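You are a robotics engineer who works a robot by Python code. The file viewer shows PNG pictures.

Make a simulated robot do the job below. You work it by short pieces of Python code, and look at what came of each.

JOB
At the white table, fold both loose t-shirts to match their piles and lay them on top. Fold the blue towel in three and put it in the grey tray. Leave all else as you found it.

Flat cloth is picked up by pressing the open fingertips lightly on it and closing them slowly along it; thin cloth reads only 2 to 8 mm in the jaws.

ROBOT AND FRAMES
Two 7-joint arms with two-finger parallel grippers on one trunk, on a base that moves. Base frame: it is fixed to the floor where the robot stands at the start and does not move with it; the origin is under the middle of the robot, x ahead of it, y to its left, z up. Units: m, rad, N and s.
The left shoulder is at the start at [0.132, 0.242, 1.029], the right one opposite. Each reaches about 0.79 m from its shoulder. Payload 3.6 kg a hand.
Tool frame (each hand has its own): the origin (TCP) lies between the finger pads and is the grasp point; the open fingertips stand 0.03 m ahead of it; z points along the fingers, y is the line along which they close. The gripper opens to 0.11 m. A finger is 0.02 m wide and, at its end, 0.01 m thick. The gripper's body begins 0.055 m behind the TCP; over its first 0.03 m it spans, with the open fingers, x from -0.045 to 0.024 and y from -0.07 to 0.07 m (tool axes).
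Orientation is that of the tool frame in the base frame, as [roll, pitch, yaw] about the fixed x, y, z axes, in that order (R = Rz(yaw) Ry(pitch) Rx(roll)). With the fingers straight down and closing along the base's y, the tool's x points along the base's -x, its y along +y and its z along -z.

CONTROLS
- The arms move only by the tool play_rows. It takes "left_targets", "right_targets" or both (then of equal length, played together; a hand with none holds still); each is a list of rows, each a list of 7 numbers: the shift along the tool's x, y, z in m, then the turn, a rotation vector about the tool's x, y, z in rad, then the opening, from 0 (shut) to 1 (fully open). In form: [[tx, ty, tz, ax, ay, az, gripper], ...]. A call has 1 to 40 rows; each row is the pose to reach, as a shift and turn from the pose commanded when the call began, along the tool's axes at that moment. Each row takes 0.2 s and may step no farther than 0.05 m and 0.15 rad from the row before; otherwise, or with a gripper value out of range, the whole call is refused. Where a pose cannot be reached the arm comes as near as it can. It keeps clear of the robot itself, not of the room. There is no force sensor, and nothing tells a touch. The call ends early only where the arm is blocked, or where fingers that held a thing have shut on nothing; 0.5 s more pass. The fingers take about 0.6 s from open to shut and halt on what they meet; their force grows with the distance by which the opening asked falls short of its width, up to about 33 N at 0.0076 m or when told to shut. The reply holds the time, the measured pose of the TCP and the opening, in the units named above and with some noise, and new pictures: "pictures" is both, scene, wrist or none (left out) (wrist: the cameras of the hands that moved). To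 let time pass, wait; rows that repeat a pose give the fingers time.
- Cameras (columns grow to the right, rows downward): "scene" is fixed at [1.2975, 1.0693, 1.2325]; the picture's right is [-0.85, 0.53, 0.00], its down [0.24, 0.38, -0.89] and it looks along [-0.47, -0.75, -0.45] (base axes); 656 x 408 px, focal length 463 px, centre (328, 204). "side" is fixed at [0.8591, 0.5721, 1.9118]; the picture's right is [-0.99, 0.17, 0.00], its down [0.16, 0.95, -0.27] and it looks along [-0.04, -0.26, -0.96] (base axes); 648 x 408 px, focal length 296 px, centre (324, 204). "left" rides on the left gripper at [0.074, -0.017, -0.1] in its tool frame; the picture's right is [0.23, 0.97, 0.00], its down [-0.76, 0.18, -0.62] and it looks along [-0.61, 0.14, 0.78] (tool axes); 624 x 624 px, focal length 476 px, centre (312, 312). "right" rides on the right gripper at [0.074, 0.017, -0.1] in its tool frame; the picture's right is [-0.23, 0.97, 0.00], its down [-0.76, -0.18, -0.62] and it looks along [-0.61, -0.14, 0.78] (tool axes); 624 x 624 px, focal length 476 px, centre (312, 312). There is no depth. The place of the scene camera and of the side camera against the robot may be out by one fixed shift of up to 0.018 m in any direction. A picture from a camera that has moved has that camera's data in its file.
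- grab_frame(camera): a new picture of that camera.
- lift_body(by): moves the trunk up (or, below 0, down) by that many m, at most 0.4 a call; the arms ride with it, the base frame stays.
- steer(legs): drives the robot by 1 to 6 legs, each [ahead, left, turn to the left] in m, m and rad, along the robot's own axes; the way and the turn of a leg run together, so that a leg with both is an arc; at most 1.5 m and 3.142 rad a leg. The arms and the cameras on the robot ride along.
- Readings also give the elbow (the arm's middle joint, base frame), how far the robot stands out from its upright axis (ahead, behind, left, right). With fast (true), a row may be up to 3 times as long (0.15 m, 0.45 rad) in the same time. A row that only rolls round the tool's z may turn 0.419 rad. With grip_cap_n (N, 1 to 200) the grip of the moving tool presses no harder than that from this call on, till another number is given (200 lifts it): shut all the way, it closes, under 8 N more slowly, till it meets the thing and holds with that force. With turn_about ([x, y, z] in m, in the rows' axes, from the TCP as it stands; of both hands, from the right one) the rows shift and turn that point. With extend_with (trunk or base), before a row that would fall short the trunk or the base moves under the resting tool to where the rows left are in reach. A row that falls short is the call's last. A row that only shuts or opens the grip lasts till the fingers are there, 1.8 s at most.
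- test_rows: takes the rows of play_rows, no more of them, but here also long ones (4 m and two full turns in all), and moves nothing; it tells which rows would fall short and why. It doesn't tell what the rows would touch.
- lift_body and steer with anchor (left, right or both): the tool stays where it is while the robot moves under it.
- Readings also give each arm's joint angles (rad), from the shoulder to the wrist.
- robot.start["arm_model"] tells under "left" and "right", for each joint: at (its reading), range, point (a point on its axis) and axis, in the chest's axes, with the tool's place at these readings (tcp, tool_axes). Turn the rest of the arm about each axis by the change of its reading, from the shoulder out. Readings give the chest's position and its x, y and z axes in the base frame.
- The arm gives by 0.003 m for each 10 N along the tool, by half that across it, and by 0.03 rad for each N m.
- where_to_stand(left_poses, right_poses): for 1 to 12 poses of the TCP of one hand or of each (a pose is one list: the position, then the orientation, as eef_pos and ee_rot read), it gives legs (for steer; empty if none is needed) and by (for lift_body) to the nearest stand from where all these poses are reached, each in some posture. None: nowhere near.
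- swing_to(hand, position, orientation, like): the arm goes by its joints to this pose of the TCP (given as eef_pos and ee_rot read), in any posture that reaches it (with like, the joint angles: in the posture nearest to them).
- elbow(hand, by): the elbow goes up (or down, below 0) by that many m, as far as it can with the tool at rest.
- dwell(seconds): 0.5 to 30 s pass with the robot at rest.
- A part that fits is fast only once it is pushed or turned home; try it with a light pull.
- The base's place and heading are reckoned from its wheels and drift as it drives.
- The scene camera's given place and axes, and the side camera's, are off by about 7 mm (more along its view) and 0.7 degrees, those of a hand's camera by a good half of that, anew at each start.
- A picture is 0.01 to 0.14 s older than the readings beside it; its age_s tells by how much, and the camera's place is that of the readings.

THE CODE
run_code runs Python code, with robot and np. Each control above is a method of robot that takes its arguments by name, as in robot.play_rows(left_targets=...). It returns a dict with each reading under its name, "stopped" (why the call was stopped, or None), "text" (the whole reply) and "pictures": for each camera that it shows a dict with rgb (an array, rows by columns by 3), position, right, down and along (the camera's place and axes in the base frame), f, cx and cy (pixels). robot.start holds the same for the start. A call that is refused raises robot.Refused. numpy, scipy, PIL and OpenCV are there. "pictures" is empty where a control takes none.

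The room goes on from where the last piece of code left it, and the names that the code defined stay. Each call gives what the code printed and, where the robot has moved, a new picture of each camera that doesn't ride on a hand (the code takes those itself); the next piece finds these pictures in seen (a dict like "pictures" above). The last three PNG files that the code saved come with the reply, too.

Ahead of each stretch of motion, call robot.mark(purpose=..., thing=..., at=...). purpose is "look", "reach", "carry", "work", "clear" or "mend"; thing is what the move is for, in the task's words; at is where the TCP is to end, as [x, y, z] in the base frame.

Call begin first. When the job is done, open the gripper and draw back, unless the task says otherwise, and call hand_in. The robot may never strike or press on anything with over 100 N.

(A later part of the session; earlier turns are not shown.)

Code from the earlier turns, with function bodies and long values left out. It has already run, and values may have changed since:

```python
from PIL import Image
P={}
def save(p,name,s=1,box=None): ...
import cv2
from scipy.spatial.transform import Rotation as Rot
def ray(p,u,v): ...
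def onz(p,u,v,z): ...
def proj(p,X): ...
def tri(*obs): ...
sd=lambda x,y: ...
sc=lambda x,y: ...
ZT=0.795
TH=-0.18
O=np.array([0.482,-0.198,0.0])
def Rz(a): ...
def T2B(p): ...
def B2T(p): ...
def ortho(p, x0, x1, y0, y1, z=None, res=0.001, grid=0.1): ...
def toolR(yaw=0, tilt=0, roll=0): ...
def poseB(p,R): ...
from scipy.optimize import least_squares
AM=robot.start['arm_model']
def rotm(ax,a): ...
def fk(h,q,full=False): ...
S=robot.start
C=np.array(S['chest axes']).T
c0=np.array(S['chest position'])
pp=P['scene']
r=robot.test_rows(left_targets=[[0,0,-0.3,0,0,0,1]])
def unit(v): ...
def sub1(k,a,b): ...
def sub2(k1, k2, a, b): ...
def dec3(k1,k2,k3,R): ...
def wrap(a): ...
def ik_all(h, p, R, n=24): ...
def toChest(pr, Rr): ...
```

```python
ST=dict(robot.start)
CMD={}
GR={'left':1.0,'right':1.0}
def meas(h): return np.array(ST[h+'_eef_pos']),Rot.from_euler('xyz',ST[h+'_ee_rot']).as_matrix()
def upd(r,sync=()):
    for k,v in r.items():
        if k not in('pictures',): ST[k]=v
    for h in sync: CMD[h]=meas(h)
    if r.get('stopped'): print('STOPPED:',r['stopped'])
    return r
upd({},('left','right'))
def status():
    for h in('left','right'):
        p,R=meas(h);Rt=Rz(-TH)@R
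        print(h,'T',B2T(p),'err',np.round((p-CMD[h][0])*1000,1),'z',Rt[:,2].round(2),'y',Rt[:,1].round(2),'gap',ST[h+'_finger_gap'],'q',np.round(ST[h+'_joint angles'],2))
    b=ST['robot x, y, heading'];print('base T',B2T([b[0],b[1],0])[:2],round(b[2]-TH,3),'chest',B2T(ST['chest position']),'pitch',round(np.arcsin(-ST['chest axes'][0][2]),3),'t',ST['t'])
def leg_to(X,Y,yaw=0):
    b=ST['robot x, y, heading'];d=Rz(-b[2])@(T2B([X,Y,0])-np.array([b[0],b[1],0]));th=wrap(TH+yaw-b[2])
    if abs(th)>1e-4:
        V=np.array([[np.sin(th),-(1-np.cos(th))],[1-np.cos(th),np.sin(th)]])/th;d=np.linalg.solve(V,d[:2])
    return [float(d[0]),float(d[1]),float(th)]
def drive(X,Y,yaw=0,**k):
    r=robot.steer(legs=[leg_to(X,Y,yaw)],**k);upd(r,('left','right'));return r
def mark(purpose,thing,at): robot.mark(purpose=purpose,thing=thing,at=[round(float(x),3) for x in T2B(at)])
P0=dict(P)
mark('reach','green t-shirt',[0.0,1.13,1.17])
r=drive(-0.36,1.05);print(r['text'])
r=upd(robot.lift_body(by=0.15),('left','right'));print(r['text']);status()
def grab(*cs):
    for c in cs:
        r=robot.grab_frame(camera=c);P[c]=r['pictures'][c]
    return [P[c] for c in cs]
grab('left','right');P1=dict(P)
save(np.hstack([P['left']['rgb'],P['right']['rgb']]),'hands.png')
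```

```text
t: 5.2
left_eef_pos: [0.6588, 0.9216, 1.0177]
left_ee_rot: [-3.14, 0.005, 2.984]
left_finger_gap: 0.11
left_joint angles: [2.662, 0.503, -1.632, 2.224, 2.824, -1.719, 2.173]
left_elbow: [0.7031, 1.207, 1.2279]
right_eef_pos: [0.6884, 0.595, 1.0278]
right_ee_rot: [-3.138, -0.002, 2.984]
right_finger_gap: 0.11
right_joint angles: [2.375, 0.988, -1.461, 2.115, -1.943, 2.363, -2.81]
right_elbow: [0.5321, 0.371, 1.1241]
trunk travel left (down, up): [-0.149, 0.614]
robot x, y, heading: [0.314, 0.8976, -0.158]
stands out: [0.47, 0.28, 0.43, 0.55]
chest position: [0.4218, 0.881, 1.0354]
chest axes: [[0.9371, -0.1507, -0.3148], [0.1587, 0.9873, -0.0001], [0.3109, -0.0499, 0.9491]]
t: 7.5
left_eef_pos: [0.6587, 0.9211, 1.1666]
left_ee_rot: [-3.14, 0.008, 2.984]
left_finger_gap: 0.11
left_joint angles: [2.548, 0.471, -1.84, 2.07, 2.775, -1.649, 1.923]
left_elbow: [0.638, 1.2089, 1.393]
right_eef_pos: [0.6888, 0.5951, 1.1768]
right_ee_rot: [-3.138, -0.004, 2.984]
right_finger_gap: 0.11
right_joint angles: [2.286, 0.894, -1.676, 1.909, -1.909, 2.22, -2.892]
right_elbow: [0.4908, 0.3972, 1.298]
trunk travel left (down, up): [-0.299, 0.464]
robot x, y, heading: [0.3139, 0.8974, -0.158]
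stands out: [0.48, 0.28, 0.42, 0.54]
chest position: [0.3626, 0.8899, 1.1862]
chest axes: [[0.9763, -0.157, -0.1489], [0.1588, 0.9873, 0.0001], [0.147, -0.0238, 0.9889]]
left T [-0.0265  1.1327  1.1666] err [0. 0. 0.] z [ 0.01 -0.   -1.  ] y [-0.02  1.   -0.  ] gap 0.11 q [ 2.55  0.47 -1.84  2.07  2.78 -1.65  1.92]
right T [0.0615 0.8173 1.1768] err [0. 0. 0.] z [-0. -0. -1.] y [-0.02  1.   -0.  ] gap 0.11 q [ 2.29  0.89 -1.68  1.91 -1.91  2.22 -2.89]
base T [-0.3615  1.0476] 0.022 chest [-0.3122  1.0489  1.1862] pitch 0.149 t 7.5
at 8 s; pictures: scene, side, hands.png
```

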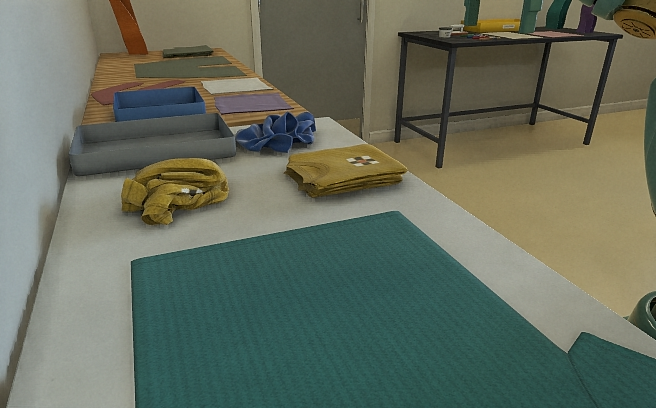

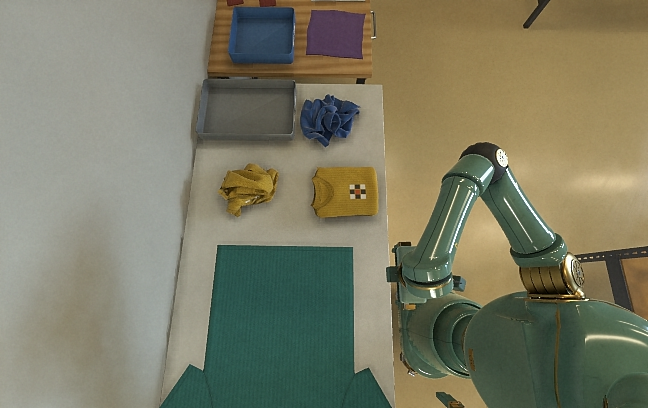

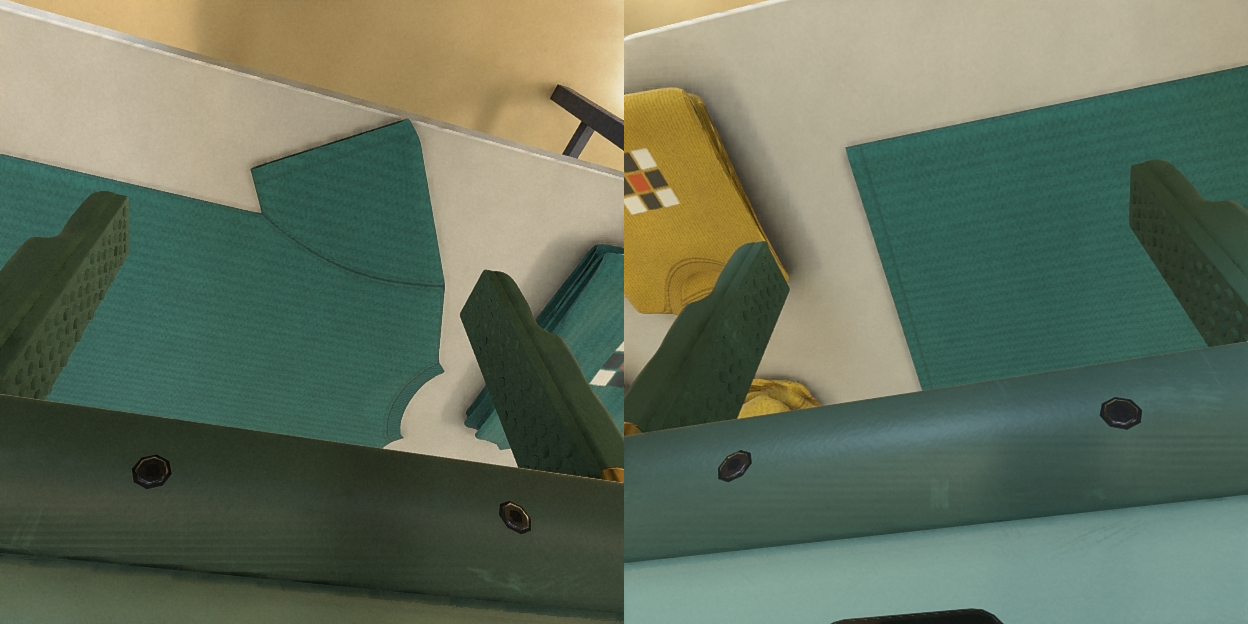

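```python
save(ortho(P['left'],-0.1,0.6,0.8,1.9),'o1.png')
save(ortho(P['right'],-0.1,0.6,0.3,1.2),'o2.png')
print('hem near',tri((P0['side'],180+1038/6,60+1124/6),(P['right'],846-624,148)),B2T(onz(P['right'],846-624,148,0.8)),B2T(onz(P0['side'],180+1038/6,60+1124/6,0.8)),B2T(onz(P0['scene'],60+1521/4.5,90+544/4.5,0.8)))
print('armpit',B2T(onz(P['left'],261,212,0.8)),B2T(onz(P0['side'],886/2.5,936/2.5,0.8)),B2T(onz(P0['scene'],1420/2.5,882/2.5,0.8)))
```

```text
hem near (array([0.735 , 0.4644, 0.8007]), [0.0115, 0.0115]) [0.1337 0.708  0.8   ] [0.1264 0.686  0.8   ] [0.1415 0.6859 0.8   ]
armpit [0.1453 1.1191 0.8   ] [0.1273 1.1116 0.8   ] [0.1327 1.1019 0.8   ]
at 8 s; pictures: o1.png, o2.png
```

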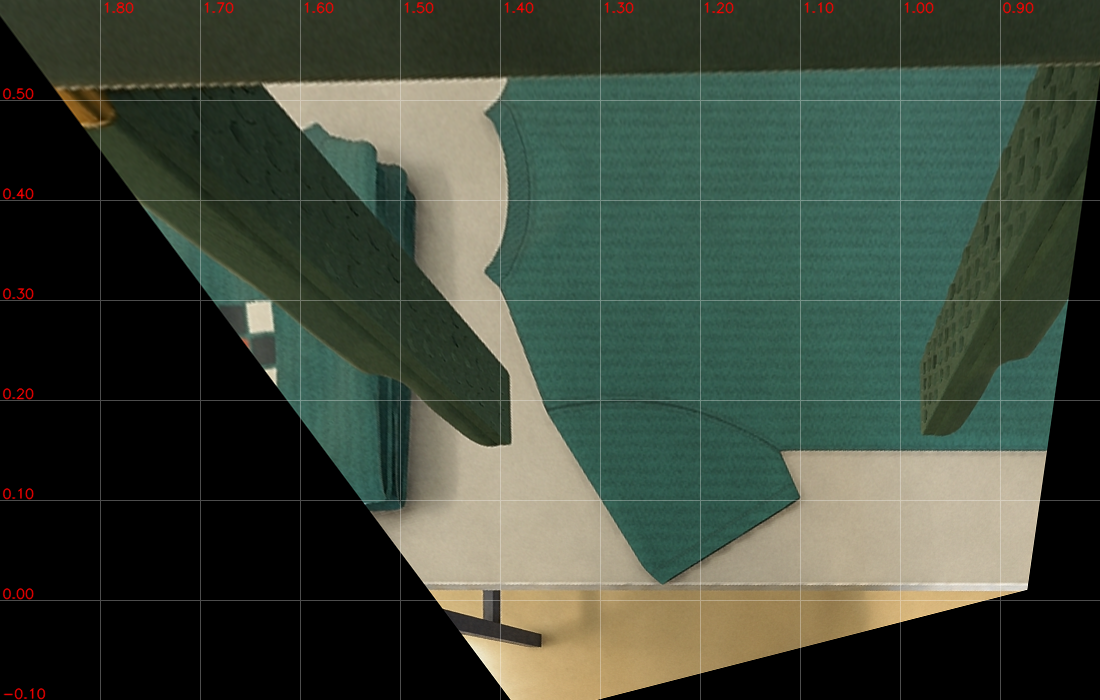

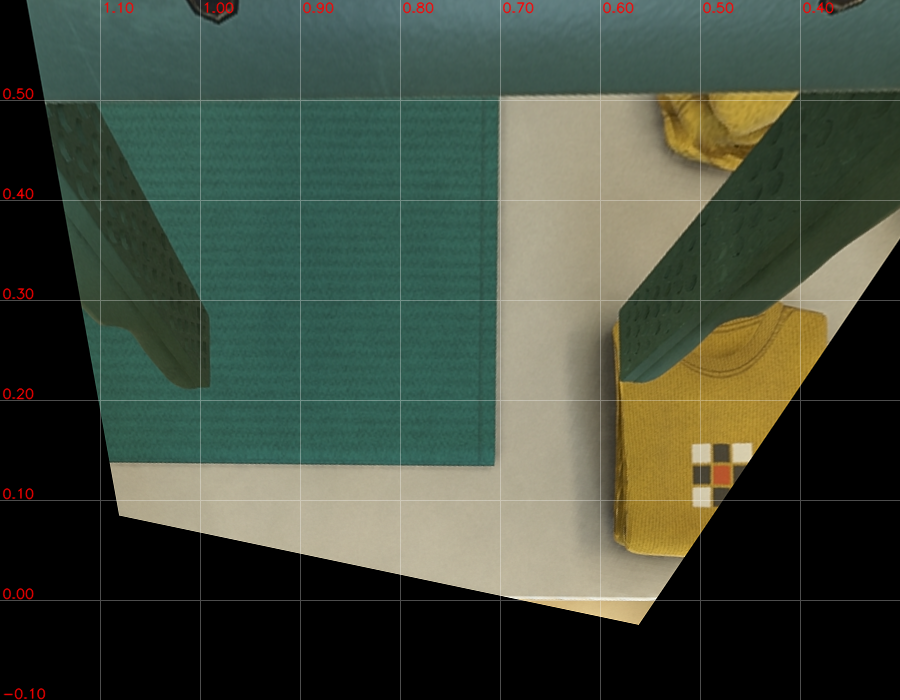

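```python
def cmdT(h): return B2T(CMD[h][0]),Rz(-TH)@CMD[h][1]
def ang(Ra,Rb): return np.linalg.norm(Rot.from_matrix(Ra.T@Rb).as_rotvec())
def W(p=None,R=None,g=None,v=0.22,n=None): return dict(p=None if p is None else np.array(p,float),R=R,g=g,v=v,n=n)
def expand(plan,w=0.13):
    hs=list(plan);cur={h:(*cmdT(h),GR[h]) for h in hs};out={h:[] for h in hs}
    N=max(len(plan[h]) for h in hs)
    for i in range(N):
        tg={};n=1
        for h in hs:
            wp=plan[h][i] if i<len(plan[h]) else W()
            p0,R0,g0=cur[h]
            tg[h]=(p0 if wp['p'] is None else wp['p'],R0 if wp['R'] is None else wp['R'],g0 if wp['g'] is None else wp['g'])
            n=max(n,int(np.ceil(np.linalg.norm(tg[h][0]-p0)/(wp['v']*0.2)-1e-6)),int(np.ceil(ang(R0,tg[h][1])/w-1e-6)),wp['n'] or 1)
        for h in hs:
            p0,R0,g0=cur[h];p1,R1,g1=tg[h];rv=Rot.from_matrix(R0.T@R1).as_rotvec()
            for k in range(1,n+1):
                s=k/n;out[h].append((p0+(p1-p0)*s,R0@Rot.from_rotvec(rv*s).as_matrix(),g0+(g1-g0)*s))
            cur[h]=tg[h]
    return out
def mkrows(h,seq):
    p0,R0=cmdT(h)
    return [[*map(float,R0.T@(p-p0)),*map(float,Rot.from_matrix(R0.T@R).as_rotvec()),float(np.clip(g,0,1))] for p,R,g in seq]
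def test_seq(seq):
    n=len(next(iter(seq.values())));idx=np.unique(np.linspace(0,n-1,min(n,40)).round().astype(int))
    r=robot.test_rows(**{h+'_targets':mkrows(h,[s[i] for i in idx]) for h,s in seq.items()})
    return ('short' not in r['text']),r['text']
def play_seq(seq,check=True,**kw):
    if check:
        ok,t=test_seq(seq)
        if not ok: print('NOT PLAYED:',t);return False
    n=len(next(iter(seq.values())));k=int(np.ceil(n/40));m=int(np.ceil(n/k))
    for a in range(0,n,m):
        r=robot.play_rows(**{h+'_targets':mkrows(h,s[a:a+m]) for h,s in seq.items()},pictures='none',**kw);upd(r)
        bad=bool(r.get('stopped')) or 'short' in r['text']
        for h,s in seq.items():
            p,R,g=s[a:a+m][-1];CMD[h]=(T2B(p),Rz(TH)@R);GR[h]=g
            if bad: CMD[h]=meas(h)
        if bad: print(r['text']);return False
    return True
def go(left=None,right=None,dry=False,check=True,w=0.13,**kw):
    plan={h:p for h,p in(('left',left),('right',right)) if p is not None}
    seq=expand(plan,w)
    if dry: print(len(next(iter(seq.values()))),'rows;',test_seq(seq)[1]);return
    return play_seq(seq,check,**kw)
def iks(h,pT,RT,n=24):
    Cc=np.array(ST['chest axes']).T;cc=np.array(ST['chest position'])
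    so=ik_all(h,Cc.T@(T2B(pT)-cc),Cc.T@Rz(TH)@RT,n)
    return [(q,mg,B2T(Cc@e+cc)) for q,mg,e in so]
for tgt,yaw,tilt in (([-0.02,1.58,1.17],0,0.2),([0.0,1.55,1.15],0.15,0.25),([0.03,1.58,1.15],0.0,0.15)):
    go(left=[W(tgt,toolR(yaw,tilt))],dry=True)
```

```text
11 rows; every row is in reach
10 rows; every row is in reach
11 rows; every row is in reach
at 8 s; pictures: scene, side
```

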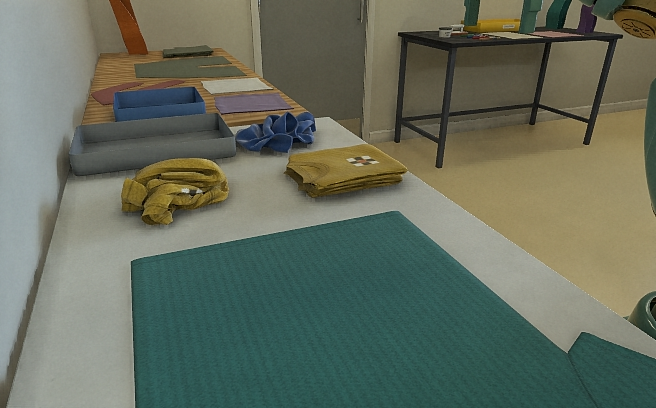

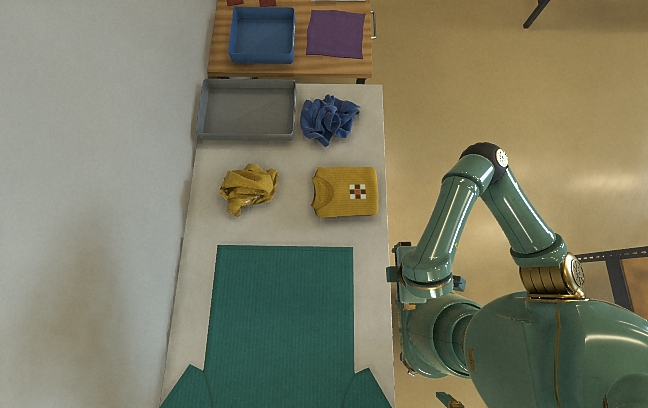

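```python
mark('look','green pile',[0.0,1.55,1.15])
go(left=[W([0.0,1.55,1.15],toolR(0.05,0.25))]);status()
grab('left');P2=dict(P)
save(P['left'],'l.png',2,(0,0,624,480))
save(ortho(P['left'],-0.1,0.8,1.1,2.1,z=0.85),'o1.png')
```

```text
left T [-0.0004  1.5503  1.1506] err [-0.3  0.3  0.6] z [ 0.24  0.01 -0.97] y [-0.05  1.    0.  ] gap 0.11 q [ 2.58  1.62 -1.88  1.93  2.54 -2.37  1.25]
right T [0.0608 0.8172 1.1779] err [-0.7  0.   1.1] z [-0. -0. -1.] y [-0.02  1.   -0.  ] gap 0.11 q [ 2.29  0.9  -1.68  1.91 -1.91  2.22 -2.89]
base T [-0.3616  1.0476] 0.022 chest [-0.3126  1.0496  1.1862] pitch 0.149 t 10.3
at 10 s; pictures: scene, side, l.png, o1.png
```

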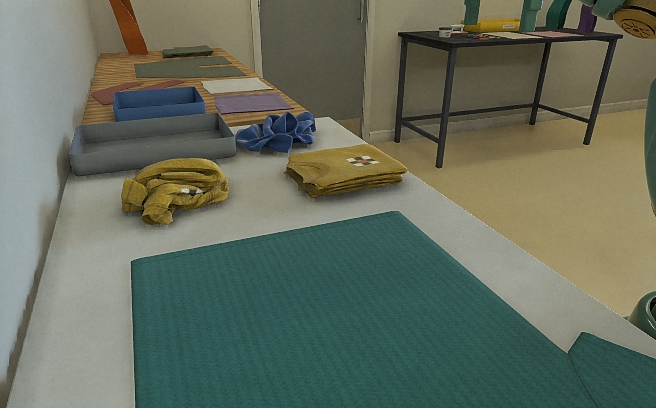

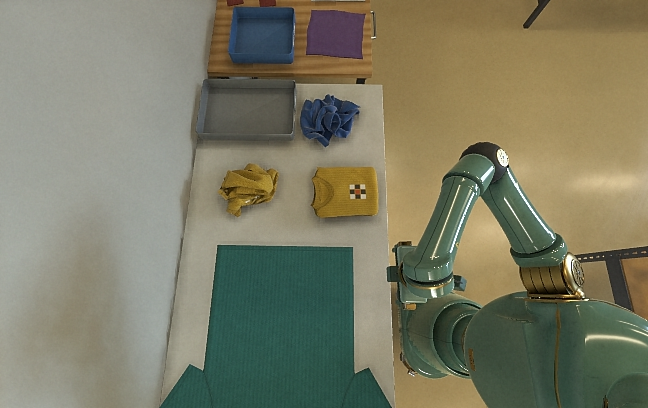

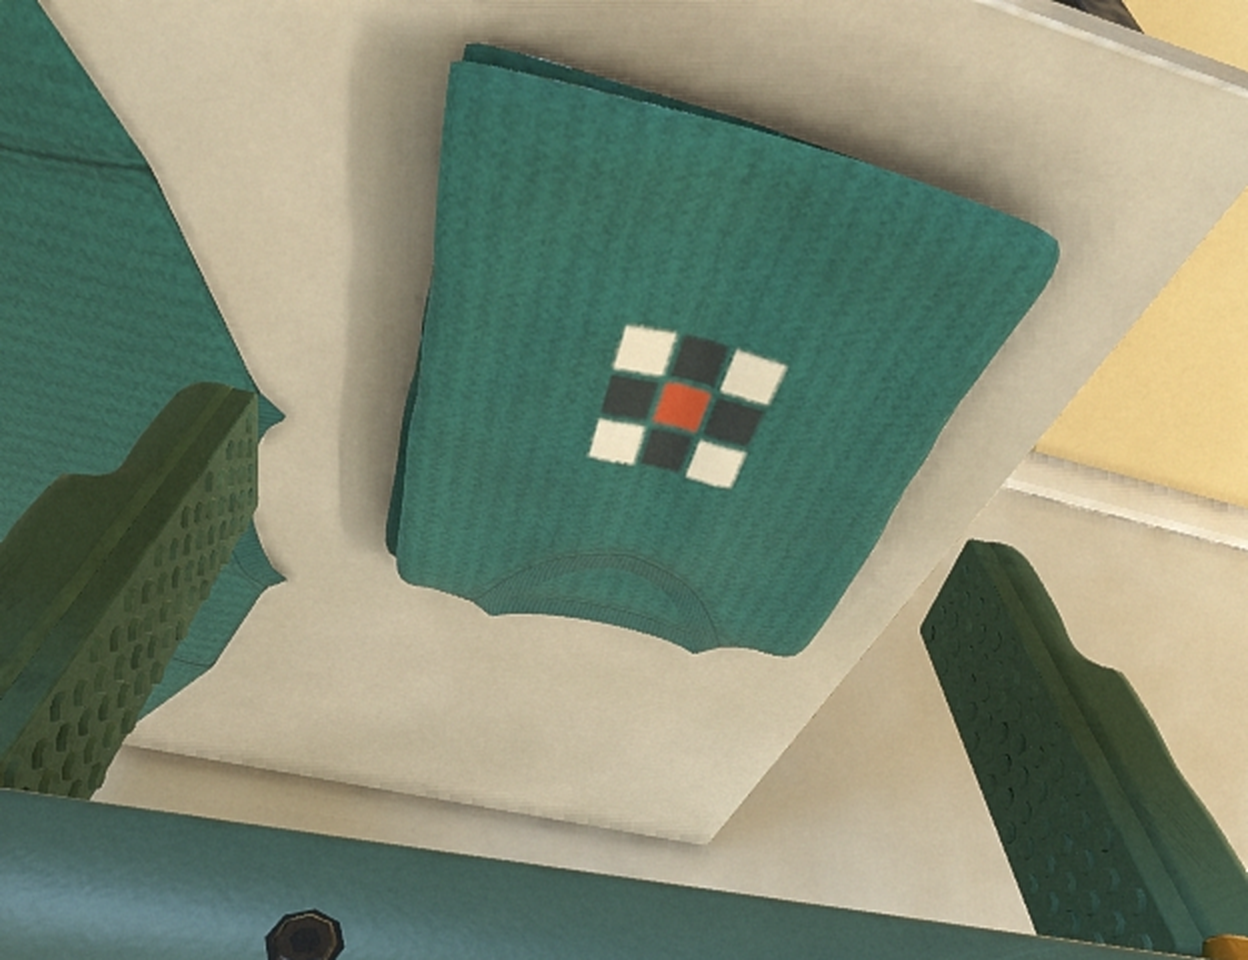

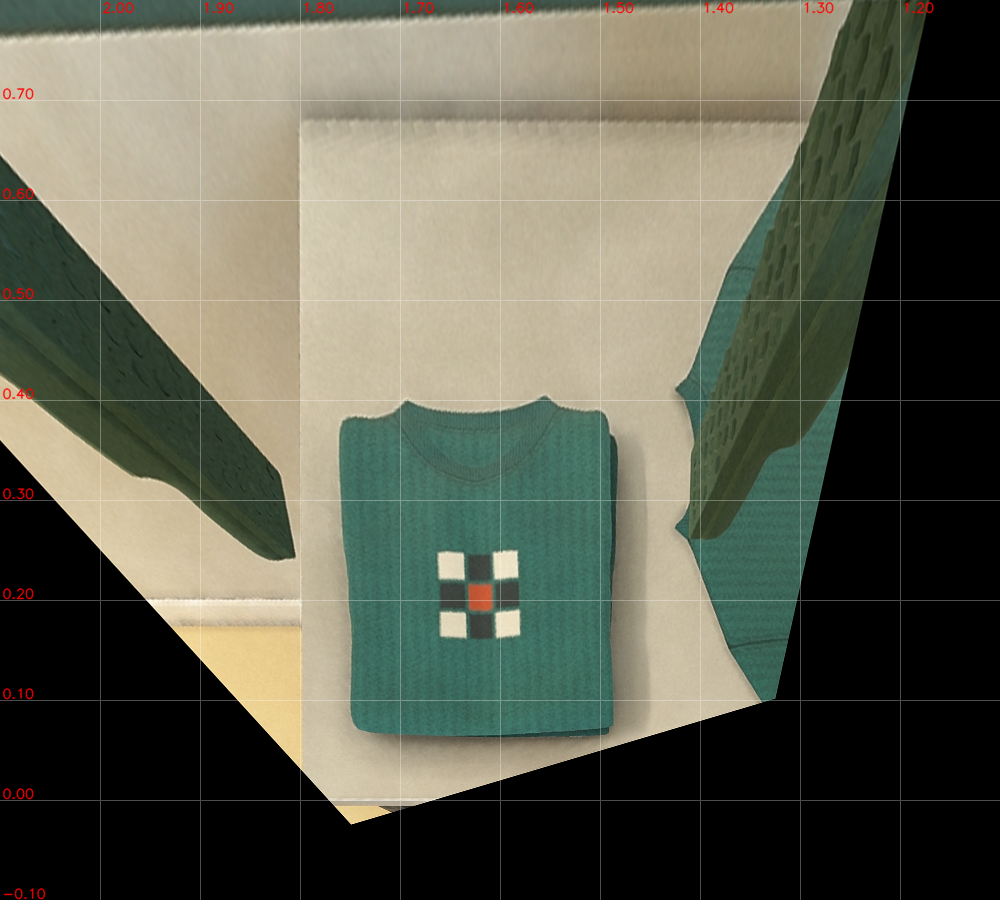

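```python
def crop(p,box,s,step=10):
    im=np.array(Image.fromarray(p['rgb']).crop(box).resize((int((box[2]-box[0])*s),int((box[3]-box[1])*s)),Image.BICUBIC))
    for u in range(int(np.ceil(box[0]/step))*step,box[2],step):
        x=int((u-box[0])*s);cv2.line(im,(x,0),(x,6),(255,0,0),1)
        if (u//step)%2==0: cv2.putText(im,str(u),(x-10,18),0,0.38,(255,0,0),1,cv2.LINE_AA)
    for v in range(int(np.ceil(box[1]/step))*step,box[3],step):
        y=int((v-box[1])*s);cv2.line(im,(0,y),(6,y),(255,0,0),1)
        if (v//step)%2==0: cv2.putText(im,str(v),(8,y+4),0,0.38,(255,0,0),1,cv2.LINE_AA)
    return im
save(crop(P1['left'],(224,100,624,480),3.2),'a.png')
save(crop(P1['right'],(0,60,300,400),3.2),'b.png')
save(crop(P0['scene'],(300,0,480,90),6),'c.png')
```

```text
at 10 s; pictures: a.png, b.png, c.png
```

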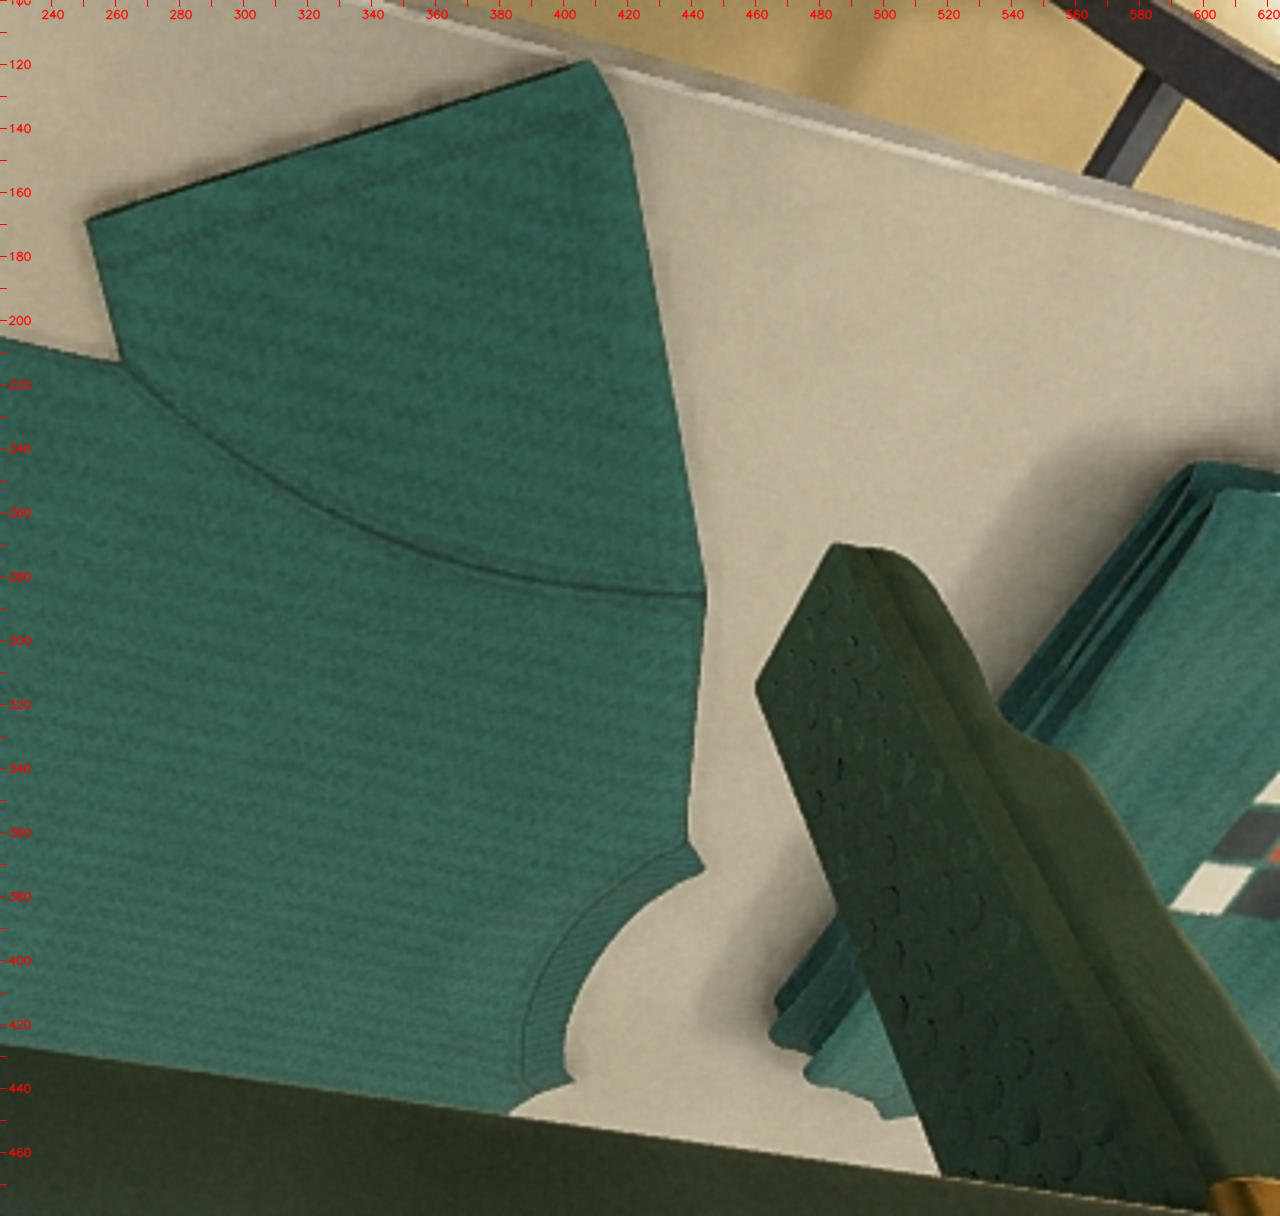

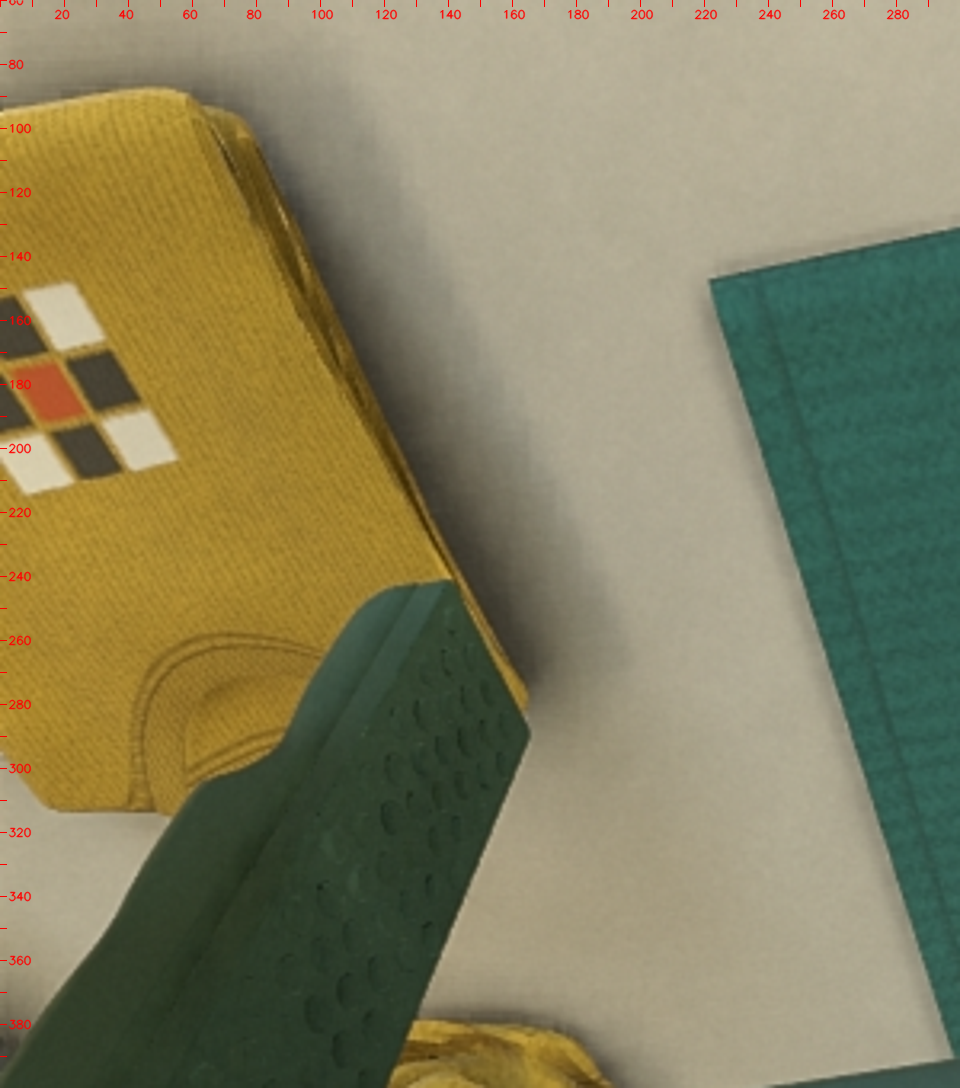

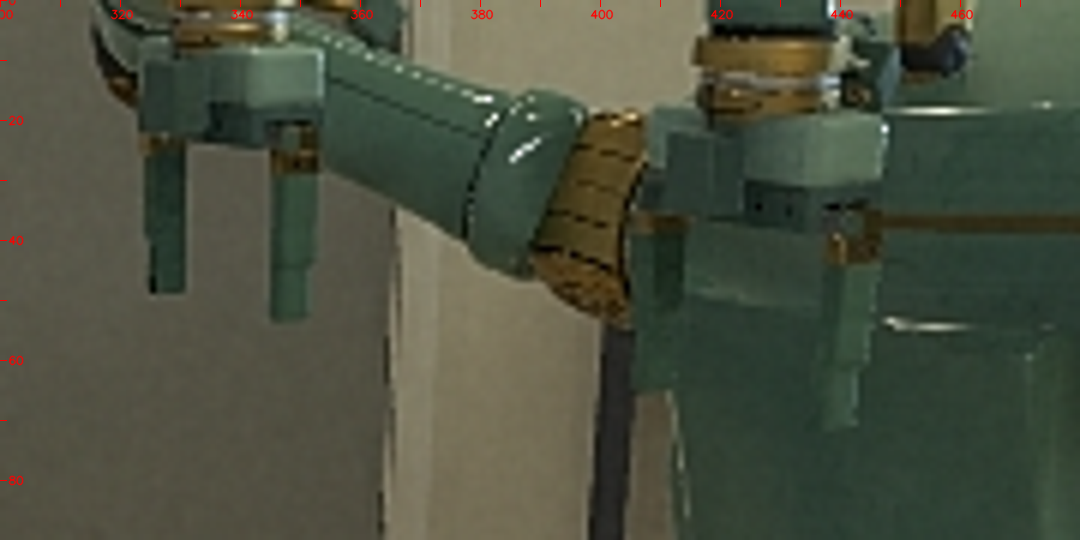

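```python
MOUNT={}
def camR(p): return np.array([p['right'],p['down'],p['along']]).T
for h in('left','right'):
    pt=np.array(S[h+'_eef_pos']);Rt=Rot.from_euler('xyz',S[h+'_ee_rot']).as_matrix()
    MOUNT[h]=(Rt.T@(np.array(P0[h]['position'])-pt),Rt.T@camR(P0[h]))
    pc=dict(position=MOUNT[h][0],right=MOUNT[h][1][:,0],down=MOUNT[h][1][:,1],along=MOUNT[h][1][:,2],f=476.2,cx=312,cy=312)
    print(h,MOUNT[h][0],proj(pc,[[x,y,0.03] for y in(-0.055,0.055) for x in(0.01,-0.01)]).round(1).tolist())
save(np.hstack([crop(P1['left'],(80,170,160,270),5),crop(P1['left'],(440,250,520,350),5),crop(P1['right'],(100,220,180,320),5),crop(P1['right'],(490,140,570,240),5)]),'a.png')
```

```text
left [ 0.0732 -0.0173 -0.0997] [[131.0, 172.1], [131.3, 233.2], [489.9, 248.2], [463.2, 297.7]]
right [ 0.0734  0.0172 -0.1007] [[135.5, 248.7], [162.0, 297.9], [491.8, 171.6], [491.9, 232.3]]
at 10 s; pictures: a.png
```

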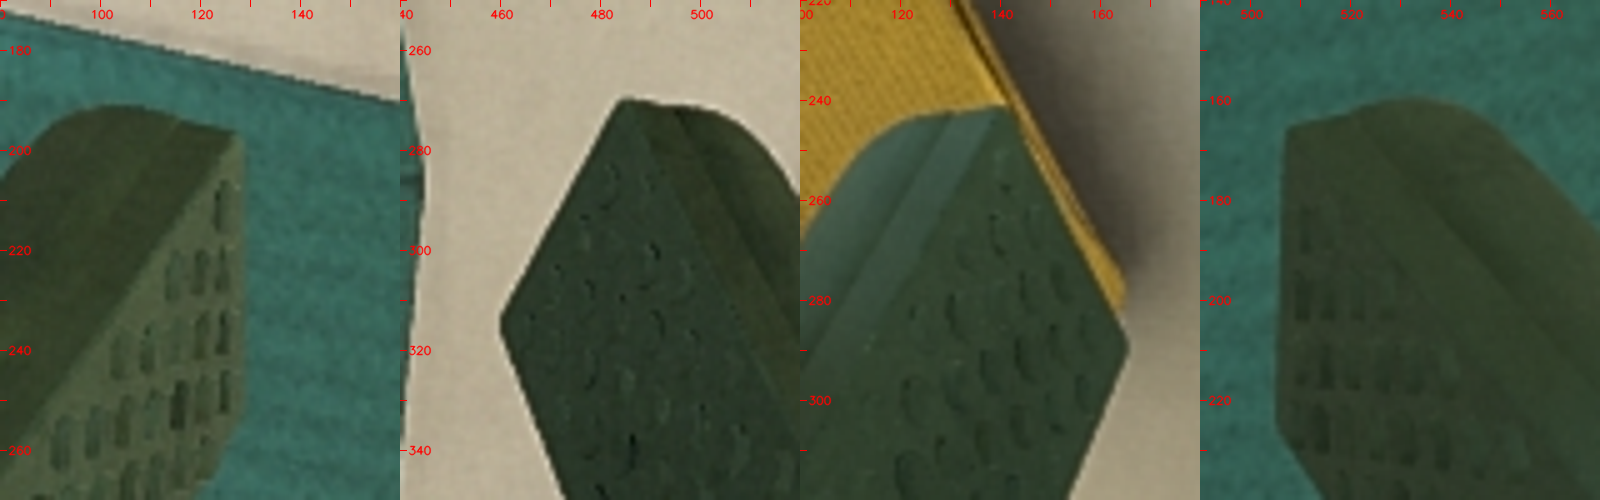

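```python
def camT(p): return B2T(p['position']),Rz(-TH)@camR(p)
VIEWS={'scene':(P0['scene'],'scene',None),'side':(P0['side'],'side',None),'L0':(P0['left'],'left',0),'R0':(P0['right'],'right',0),
       'L1':(P1['left'],'left',1),'R1':(P1['right'],'right',1),'L2':(P2['left'],'left',1)}
STANCE={0:np.array([-0.51,0.11]),1:np.array([-0.36,1.05])}
# name: (height above table or None, observations)
PTS={'corner':(0,[('side',382.6,85),('scene',329.5,117.1),('R0',391,151.5)]),
 'hemfar':(0.004,[('side',217.3,245),('scene',131.1,261.2)]),
 'hemnear':(0.004,[('side',353,247.3),('scene',398.3,210.8),('R1',221.5,147.5)]),
 'logo':(None,[('side',357.7,191.7),('scene',362.4,161.1),('R1',15.5,182)]),
 'armpit':(0.004,[('side',354.4,374.4),('scene',568,352.8),('L1',262,213.5)]),
 'sleeve':(0.004,[('side',368,367.5),('scene',582.8,331.4),('L1',250.8,168.5)]),
 'neckn':(0.004,[('L1',444,371),('L2',142.8,208.5)]),'neckf':(0.004,[('L1',403.5,437.7),('L2',143.7,289.5)]),
 'shn':(0.004,[('L1',444.5,286),('L2',75,83.5)]),
 'pileA':(None,[('L1',605,253),('L2',226,31)]),'pileB':(None,[('L1',597.5,244),('L2',234,22)]),'pileC':(None,[('L1',500,449.5),('L2',246,307.5)]),
 'pileW':(None,[('L1',589,384),('L2',293.5,228.5)]),
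 'tr1':(None,[('side',180+680/6,60+440/6),('scene',60+788/4.5,90+208/4.5)]),'tr2':(None,[('side',180+690/6,60+122/6),('scene',60+710/4.5,90+104/4.5)]),
 'tr3':(None,[('side',180+145/6,60+118/6),('scene',60+75/4.5,90+165/4.5)])}
LINES={'near':(0,[('side',383.5,110),('side',395.2,407),('scene',329.5,117.1),('scene',655,338.5),('R0',391,151.5),('R0',623,144.5),('L0',120,278),('L0',490,401.5),
                  ('L1',340,103.5),('L1',623,179),('L1',3,7),('R1',2,39),('R1',140,3),('L2',490,1),('L2',623,46)]),
       'side':(0.004,[('side',353,247.3),('side',354.4,374.4),('scene',398.3,210.8),('scene',568,352.8),('R1',221.5,147.5),('R1',622,66),('L1',1,155),('L1',262,213.5)])}
TIPS={'left':[(1,-1,128.5,196),(-1,-1,129,252),(1,1,484,269),(-1,1,459.5,315)],'right':[(1,-1,141.5,240.5),(-1,-1,166,289.5),(1,1,507.3,165),(-1,1,505,225)]}
def toolpt(h,off,St=S): return B2T(np.array(St[h+'_eef_pos'])+Rot.from_euler('xyz',St[h+'_ee_rot']).as_matrix()@np.array(off))
KNOWN=[(toolpt('right',[0,-0.06,0.03]),0,'scene',327.8,48.8),(toolpt('right',[0,0.06,0.03]),0,'scene',348,53.4),(toolpt('left',[0,-0.06,0.03]),0,'scene',409,64.8),(toolpt('left',[0,0.06,0.03]),0,'scene',439.8,71.2)]
ZOBS=[]
def rv(v): return Rot.from_rotvec(v).as_matrix()
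def BA():
    prm={};n=0
    def add(k,x0,sg):
        nonlocal n;x0=np.atleast_1d(np.array(x0,float));prm[k]=(slice(n,n+len(x0)),x0,np.broadcast_to(sg,x0.shape));n+=len(x0)
    add('zt',0.797,0.05);add('shift',[0]*3,0.010);add('tip',[0.0095,0.055,0.03],[0.001,0.001,0.001])
    for c in('scene','side'): add(c,[0]*6,[0.006]*3+[0.010]*3)
    for c in('left','right'): add(c,[0]*6,[0.003]*3+[0.006]*3)
    for k,(p,c,s) in VIEWS.items():
        if s is not None: add('v'+k,[0]*6,[0.002]*3+[0.003]*3)
    for s in STANCE: add(('s',s),[0]*3,[1e-4]*3 if s==0 else [0.02,0.02,0.02])
    for k,(hh,ob) in PTS.items():
        v=VIEWS[ob[0][0]][0];add('p'+k,B2T(onz(v,ob[0][1],ob[0][2],0.81)),1.0)
    for k,(hh,ob) in LINES.items(): add('l'+k,[0,0],1.0)
    x0=np.concatenate([v[1] for v in prm.values()]);sg=np.concatenate([v[2] for v in prm.values()])
    def stc(g,s):
        d=g(('s',s));Rs=Rz(d[2]);c=np.r_[STANCE[s],0];return Rs,c+np.r_[d[:2],0]-Rs@c
    def cams(g):
        out={}
        for k,(p,c,s) in VIEWS.items():
            o,R=camT(p);d=g(c)
            o=o+R@d[:3];R=R@rv(d[3:])
            if s is None: o=o+g('shift')
            else:
                e=g('v'+k);o=o+e[:3];R=rv(e[3:])@R;Rs,ts=stc(g,s);o=Rs@o+ts;R=Rs@R
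            out[k]=(o,R,p['f'],p['cx'],p['cy'])
        return out
    def pj(c,X): y=c[1].T@(X-c[0]);return np.array([c[3]+c[2]*y[0]/y[2],c[4]+c[2]*y[1]/y[2]])
    def f(x,show=False):
        g=lambda k:x[prm[k][0]];cs=cams(g);res=[(x-x0)/sg];zt=g('zt')[0]
        for k,(hh,ob) in PTS.items():
            X=g('p'+k)
            if hh is not None: res.append([(X[2]-zt-hh)/0.0015])
            e=[(pj(cs[v],X)-(u,w))/(0.5 if v in('side','scene') else 1.0) for v,u,w in ob];res+=e
            if show: print(k,X,np.abs(e).max().round(1))
        for k,(hh,ob) in LINES.items():
            a,b=g('l'+k);e=[]
            for v,u,w in ob:
                c=cs[v];d=c[1]@np.array([(u-c[3])/c[2],(w-c[4])/c[2],1]);X=c[0]+d*(zt+hh-c[0][2])/d[2];e.append((X[0]-a-b*X[1])/0.002)
            res.append(e)
            if show: print(k,a,b,np.round(e,1))
        t=g('tip')
        for h,ob in TIPS.items():
            d=g(h);o,R=MOUNT[h];c=(o+R@d[:3],R@rv(d[3:]),476.2,312,312)
            e=[(pj(c,np.array([sx*t[0],sy*t[1],t[2]]))-(u,w))/1.5 for sx,sy,u,w in ob];res+=e
            if show: print(h,np.abs(e).max().round(1))
        for X,s,v,u,w in KNOWN:
            Rs,ts=stc(g,s);e=(pj(cs[v],Rs@X+ts)-(u,w))/1.2;res.append(e)
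            if show: print('known',e.round(1))
        for z in ZOBS: res.append([(z-zt)/0.003])
        return np.concatenate(res)
    so=least_squares(f,x0,x_scale=np.minimum(sg,0.02));f(so.x,True);g=lambda k:so.x[prm[k][0]]
    cov=np.linalg.inv(so.jac.T@so.jac)
    print('zt',g('zt'),np.sqrt(cov[0,0]),'shift',g('shift'),'tip',g('tip'),'cost',so.cost)
    for c in('scene','side','left','right'): print(c,g(c))
    for s in STANCE: print('stance',s,g(('s',s)))
    return g,cams(g),stc
BG,BC,stc=BA()
```

```text
corner [-0.0009 -0.0034  0.7975] 0.5
hemfar [0.6337 0.6897 0.8018] 0.7
hemnear [0.1363 0.6913 0.8007] 0.6
logo [0.1181 0.4879 0.8312] 0.1
armpit [0.1374 1.1093 0.8011] 0.3
sleeve [0.0904 1.0889 0.8025] 1.0
neckn [0.313  1.3974 0.8012] 0.3
neckf [0.4672 1.3966 0.8013] 0.2
shn [0.1774 1.3378 0.8014] 0.3
pileA [0.0791 1.4718 0.8296] 0.3
pileB [0.0801 1.4748 0.8079] 0.2
pileC [0.436  1.5416 0.8196] 0.1
pileW [0.2567 1.5689 0.8366] 0.1
tr1 [0.367  0.2592 0.8525] 0.2
tr2 [0.3682 0.0181 0.8521] 0.6
tr3 [0.7456 0.0166 0.8511] 0.7
near -0.0002585805960070632 0.007168638731570489 [-0.1 -0.7 -0.2 -0.1 -0.2 -0.1 -0.1  0.4  1.1 -0.  -0.3  0.7  0.2  0.3 -0.6]
side 0.13485990211862522 0.0025667337427098527 [-0.3 -0.3  0.6  0.1 -0.5  0.4  0.2 -0.3]
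left 0.2
right 0.5
known [0.3 0.4]
known [0.5 0.5]
known [ 0.4 -0.7]
known [-0.9 -0.6]
zt [0.7974] 0.0019701205594030414 shift [ 0.0025  0.0027 -0.0145] tip [0.0096 0.0555 0.0296] cost 15.167507969851107
scene [-0.0004  0.0003 -0.0021  0.0147  0.0086 -0.0007]
side [ 0.0003  0.0008  0.0059 -0.0015 -0.0046  0.0019]
left [ 0.0013 -0.0051 -0.0027  0.004  -0.0008 -0.0008]
right [-0.0026  0.0018  0.0015 -0.0035 -0.0001 -0.0078]
stance 0 [-0. -0.  0.]
stance 1 [ 0.     -0.0088 -0.0055]
at 10 s; pictures: none, as the robot has not moved
```

```python
ZT=0.7974
TH0,O0=TH,O.copy()
def set_stance(Rs,ts):
    # true = Rs @ current + ts
    global TH,O
    dy=np.arctan2(Rs[1,0],Rs[0,0]);O=T2B(Rs.T@(-ts));TH=TH-dy
set_stance(*stc(BG,1))
def mkcam(o,R,p): return dict(rgb=p['rgb'],position=o,right=R[:,0],down=R[:,1],along=R[:,2],f=p['f'],cx=p['cx'],cy=p['cy'])
MERR={h:BG(h).copy() for h in('left','right')}
FIX={c:BC[c][:2] for c in('scene','side')}
def cam(p,c):
    if c in FIX: return mkcam(*FIX[c],p)
    o,R=camT(p);d=MERR[c];return mkcam(o+R@d[:3],R@rv(d[3:]),p)
V={}
def grab(*cs):
    for c in cs:
        P[c]=robot.grab_frame(camera=c)['pictures'][c];V[c]=cam(P[c],c)
    return [V[c] for c in cs]
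def ortho(p,x0,x1,y0,y1,z=None,res=0.001,grid=0.05,marks=()):
    z=ZT+0.004 if z is None else z
    xs=np.arange(x1,x0,-res);ys=np.arange(y1,y0,-res)
    X,Y=np.meshgrid(xs,ys,indexing='ij');Wp=np.stack([X,Y,np.full_like(X,z)],-1)
    uv=proj(p,Wp).astype(np.float32)-0.5
    uv[(Wp-np.array(p['position']))@np.array(p['along'])<=0.01]=-100
    im=cv2.remap(np.ascontiguousarray(p['rgb']),uv[...,0],uv[...,1],cv2.INTER_CUBIC)
    if grid:
        ov=im.copy();gx=np.arange(np.ceil(x0/grid-1e-6)*grid,x1,grid);gy=np.arange(np.ceil(y0/grid-1e-6)*grid,y1,grid)
        for g in gx: r=int(round((x1-g)/res));cv2.line(ov,(0,r),(im.shape[1],r),(255,255,255),1)
        for g in gy: c=int(round((y1-g)/res));cv2.line(ov,(c,0),(c,im.shape[0]),(255,255,255),1)
        im=cv2.addWeighted(ov,0.22,im,0.78,0)
        for g in gx: cv2.putText(im,'%.2f'%g,(2,int(round((x1-g)/res))+4),0,0.4,(255,40,40),1,cv2.LINE_AA)
        for g in gy: cv2.putText(im,'%.2f'%g,(int(round((y1-g)/res))-14,12),0,0.4,(255,40,40),1,cv2.LINE_AA)
    for m in marks: cv2.drawMarker(im,(int(round((y1-m[1])/res)),int(round((x1-m[0])/res))),(255,0,255),cv2.MARKER_CROSS,12,1)
    return im
V0={k:mkcam(BC[k][0],BC[k][1],VIEWS[k][0]) for k in VIEWS}
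save(ortho(V0['L2'],-0.02,0.8,1.25,1.9,z=0.83),'o1.png')
save(ortho(V0['L1'],-0.02,0.55,0.85,1.55),'o2.png')
save(ortho(V0['side'],-0.02,0.8,-0.02,0.75,z=0.825),'o3.png')
for nm,(u,v) in dict(A=(226,31),B=(530,122),Cc=(400,328),D=(200,288),n1=(246,307.5),n2=(347,326.5),logo=(341,203)).items(): print(nm,onz(V0['L2'],u,v,0.826 if nm!='logo' else 0.836))
print('far corner',onz(V0['L2'],354,421.5,ZT),'sleeve tip',onz(V0['L1'],408.5,118.5,ZT+0.004))
```

```text
A [0.0808 1.4714 0.826 ]
B [0.0792 1.7418 0.826 ]
Cc [0.4017 1.7574 0.826 ]
D [0.4062 1.4765 0.826 ]
n1 [0.4274 1.5411 0.826 ]
n2 [0.4231 1.6858 0.826 ]
logo [0.208  1.6078 0.836 ]
far corner [0.7697 1.8161 0.7974] sleeve tip [0.0065 1.2252 0.8014]
at 10 s; pictures: o1.png, o2.png, o3.png
```

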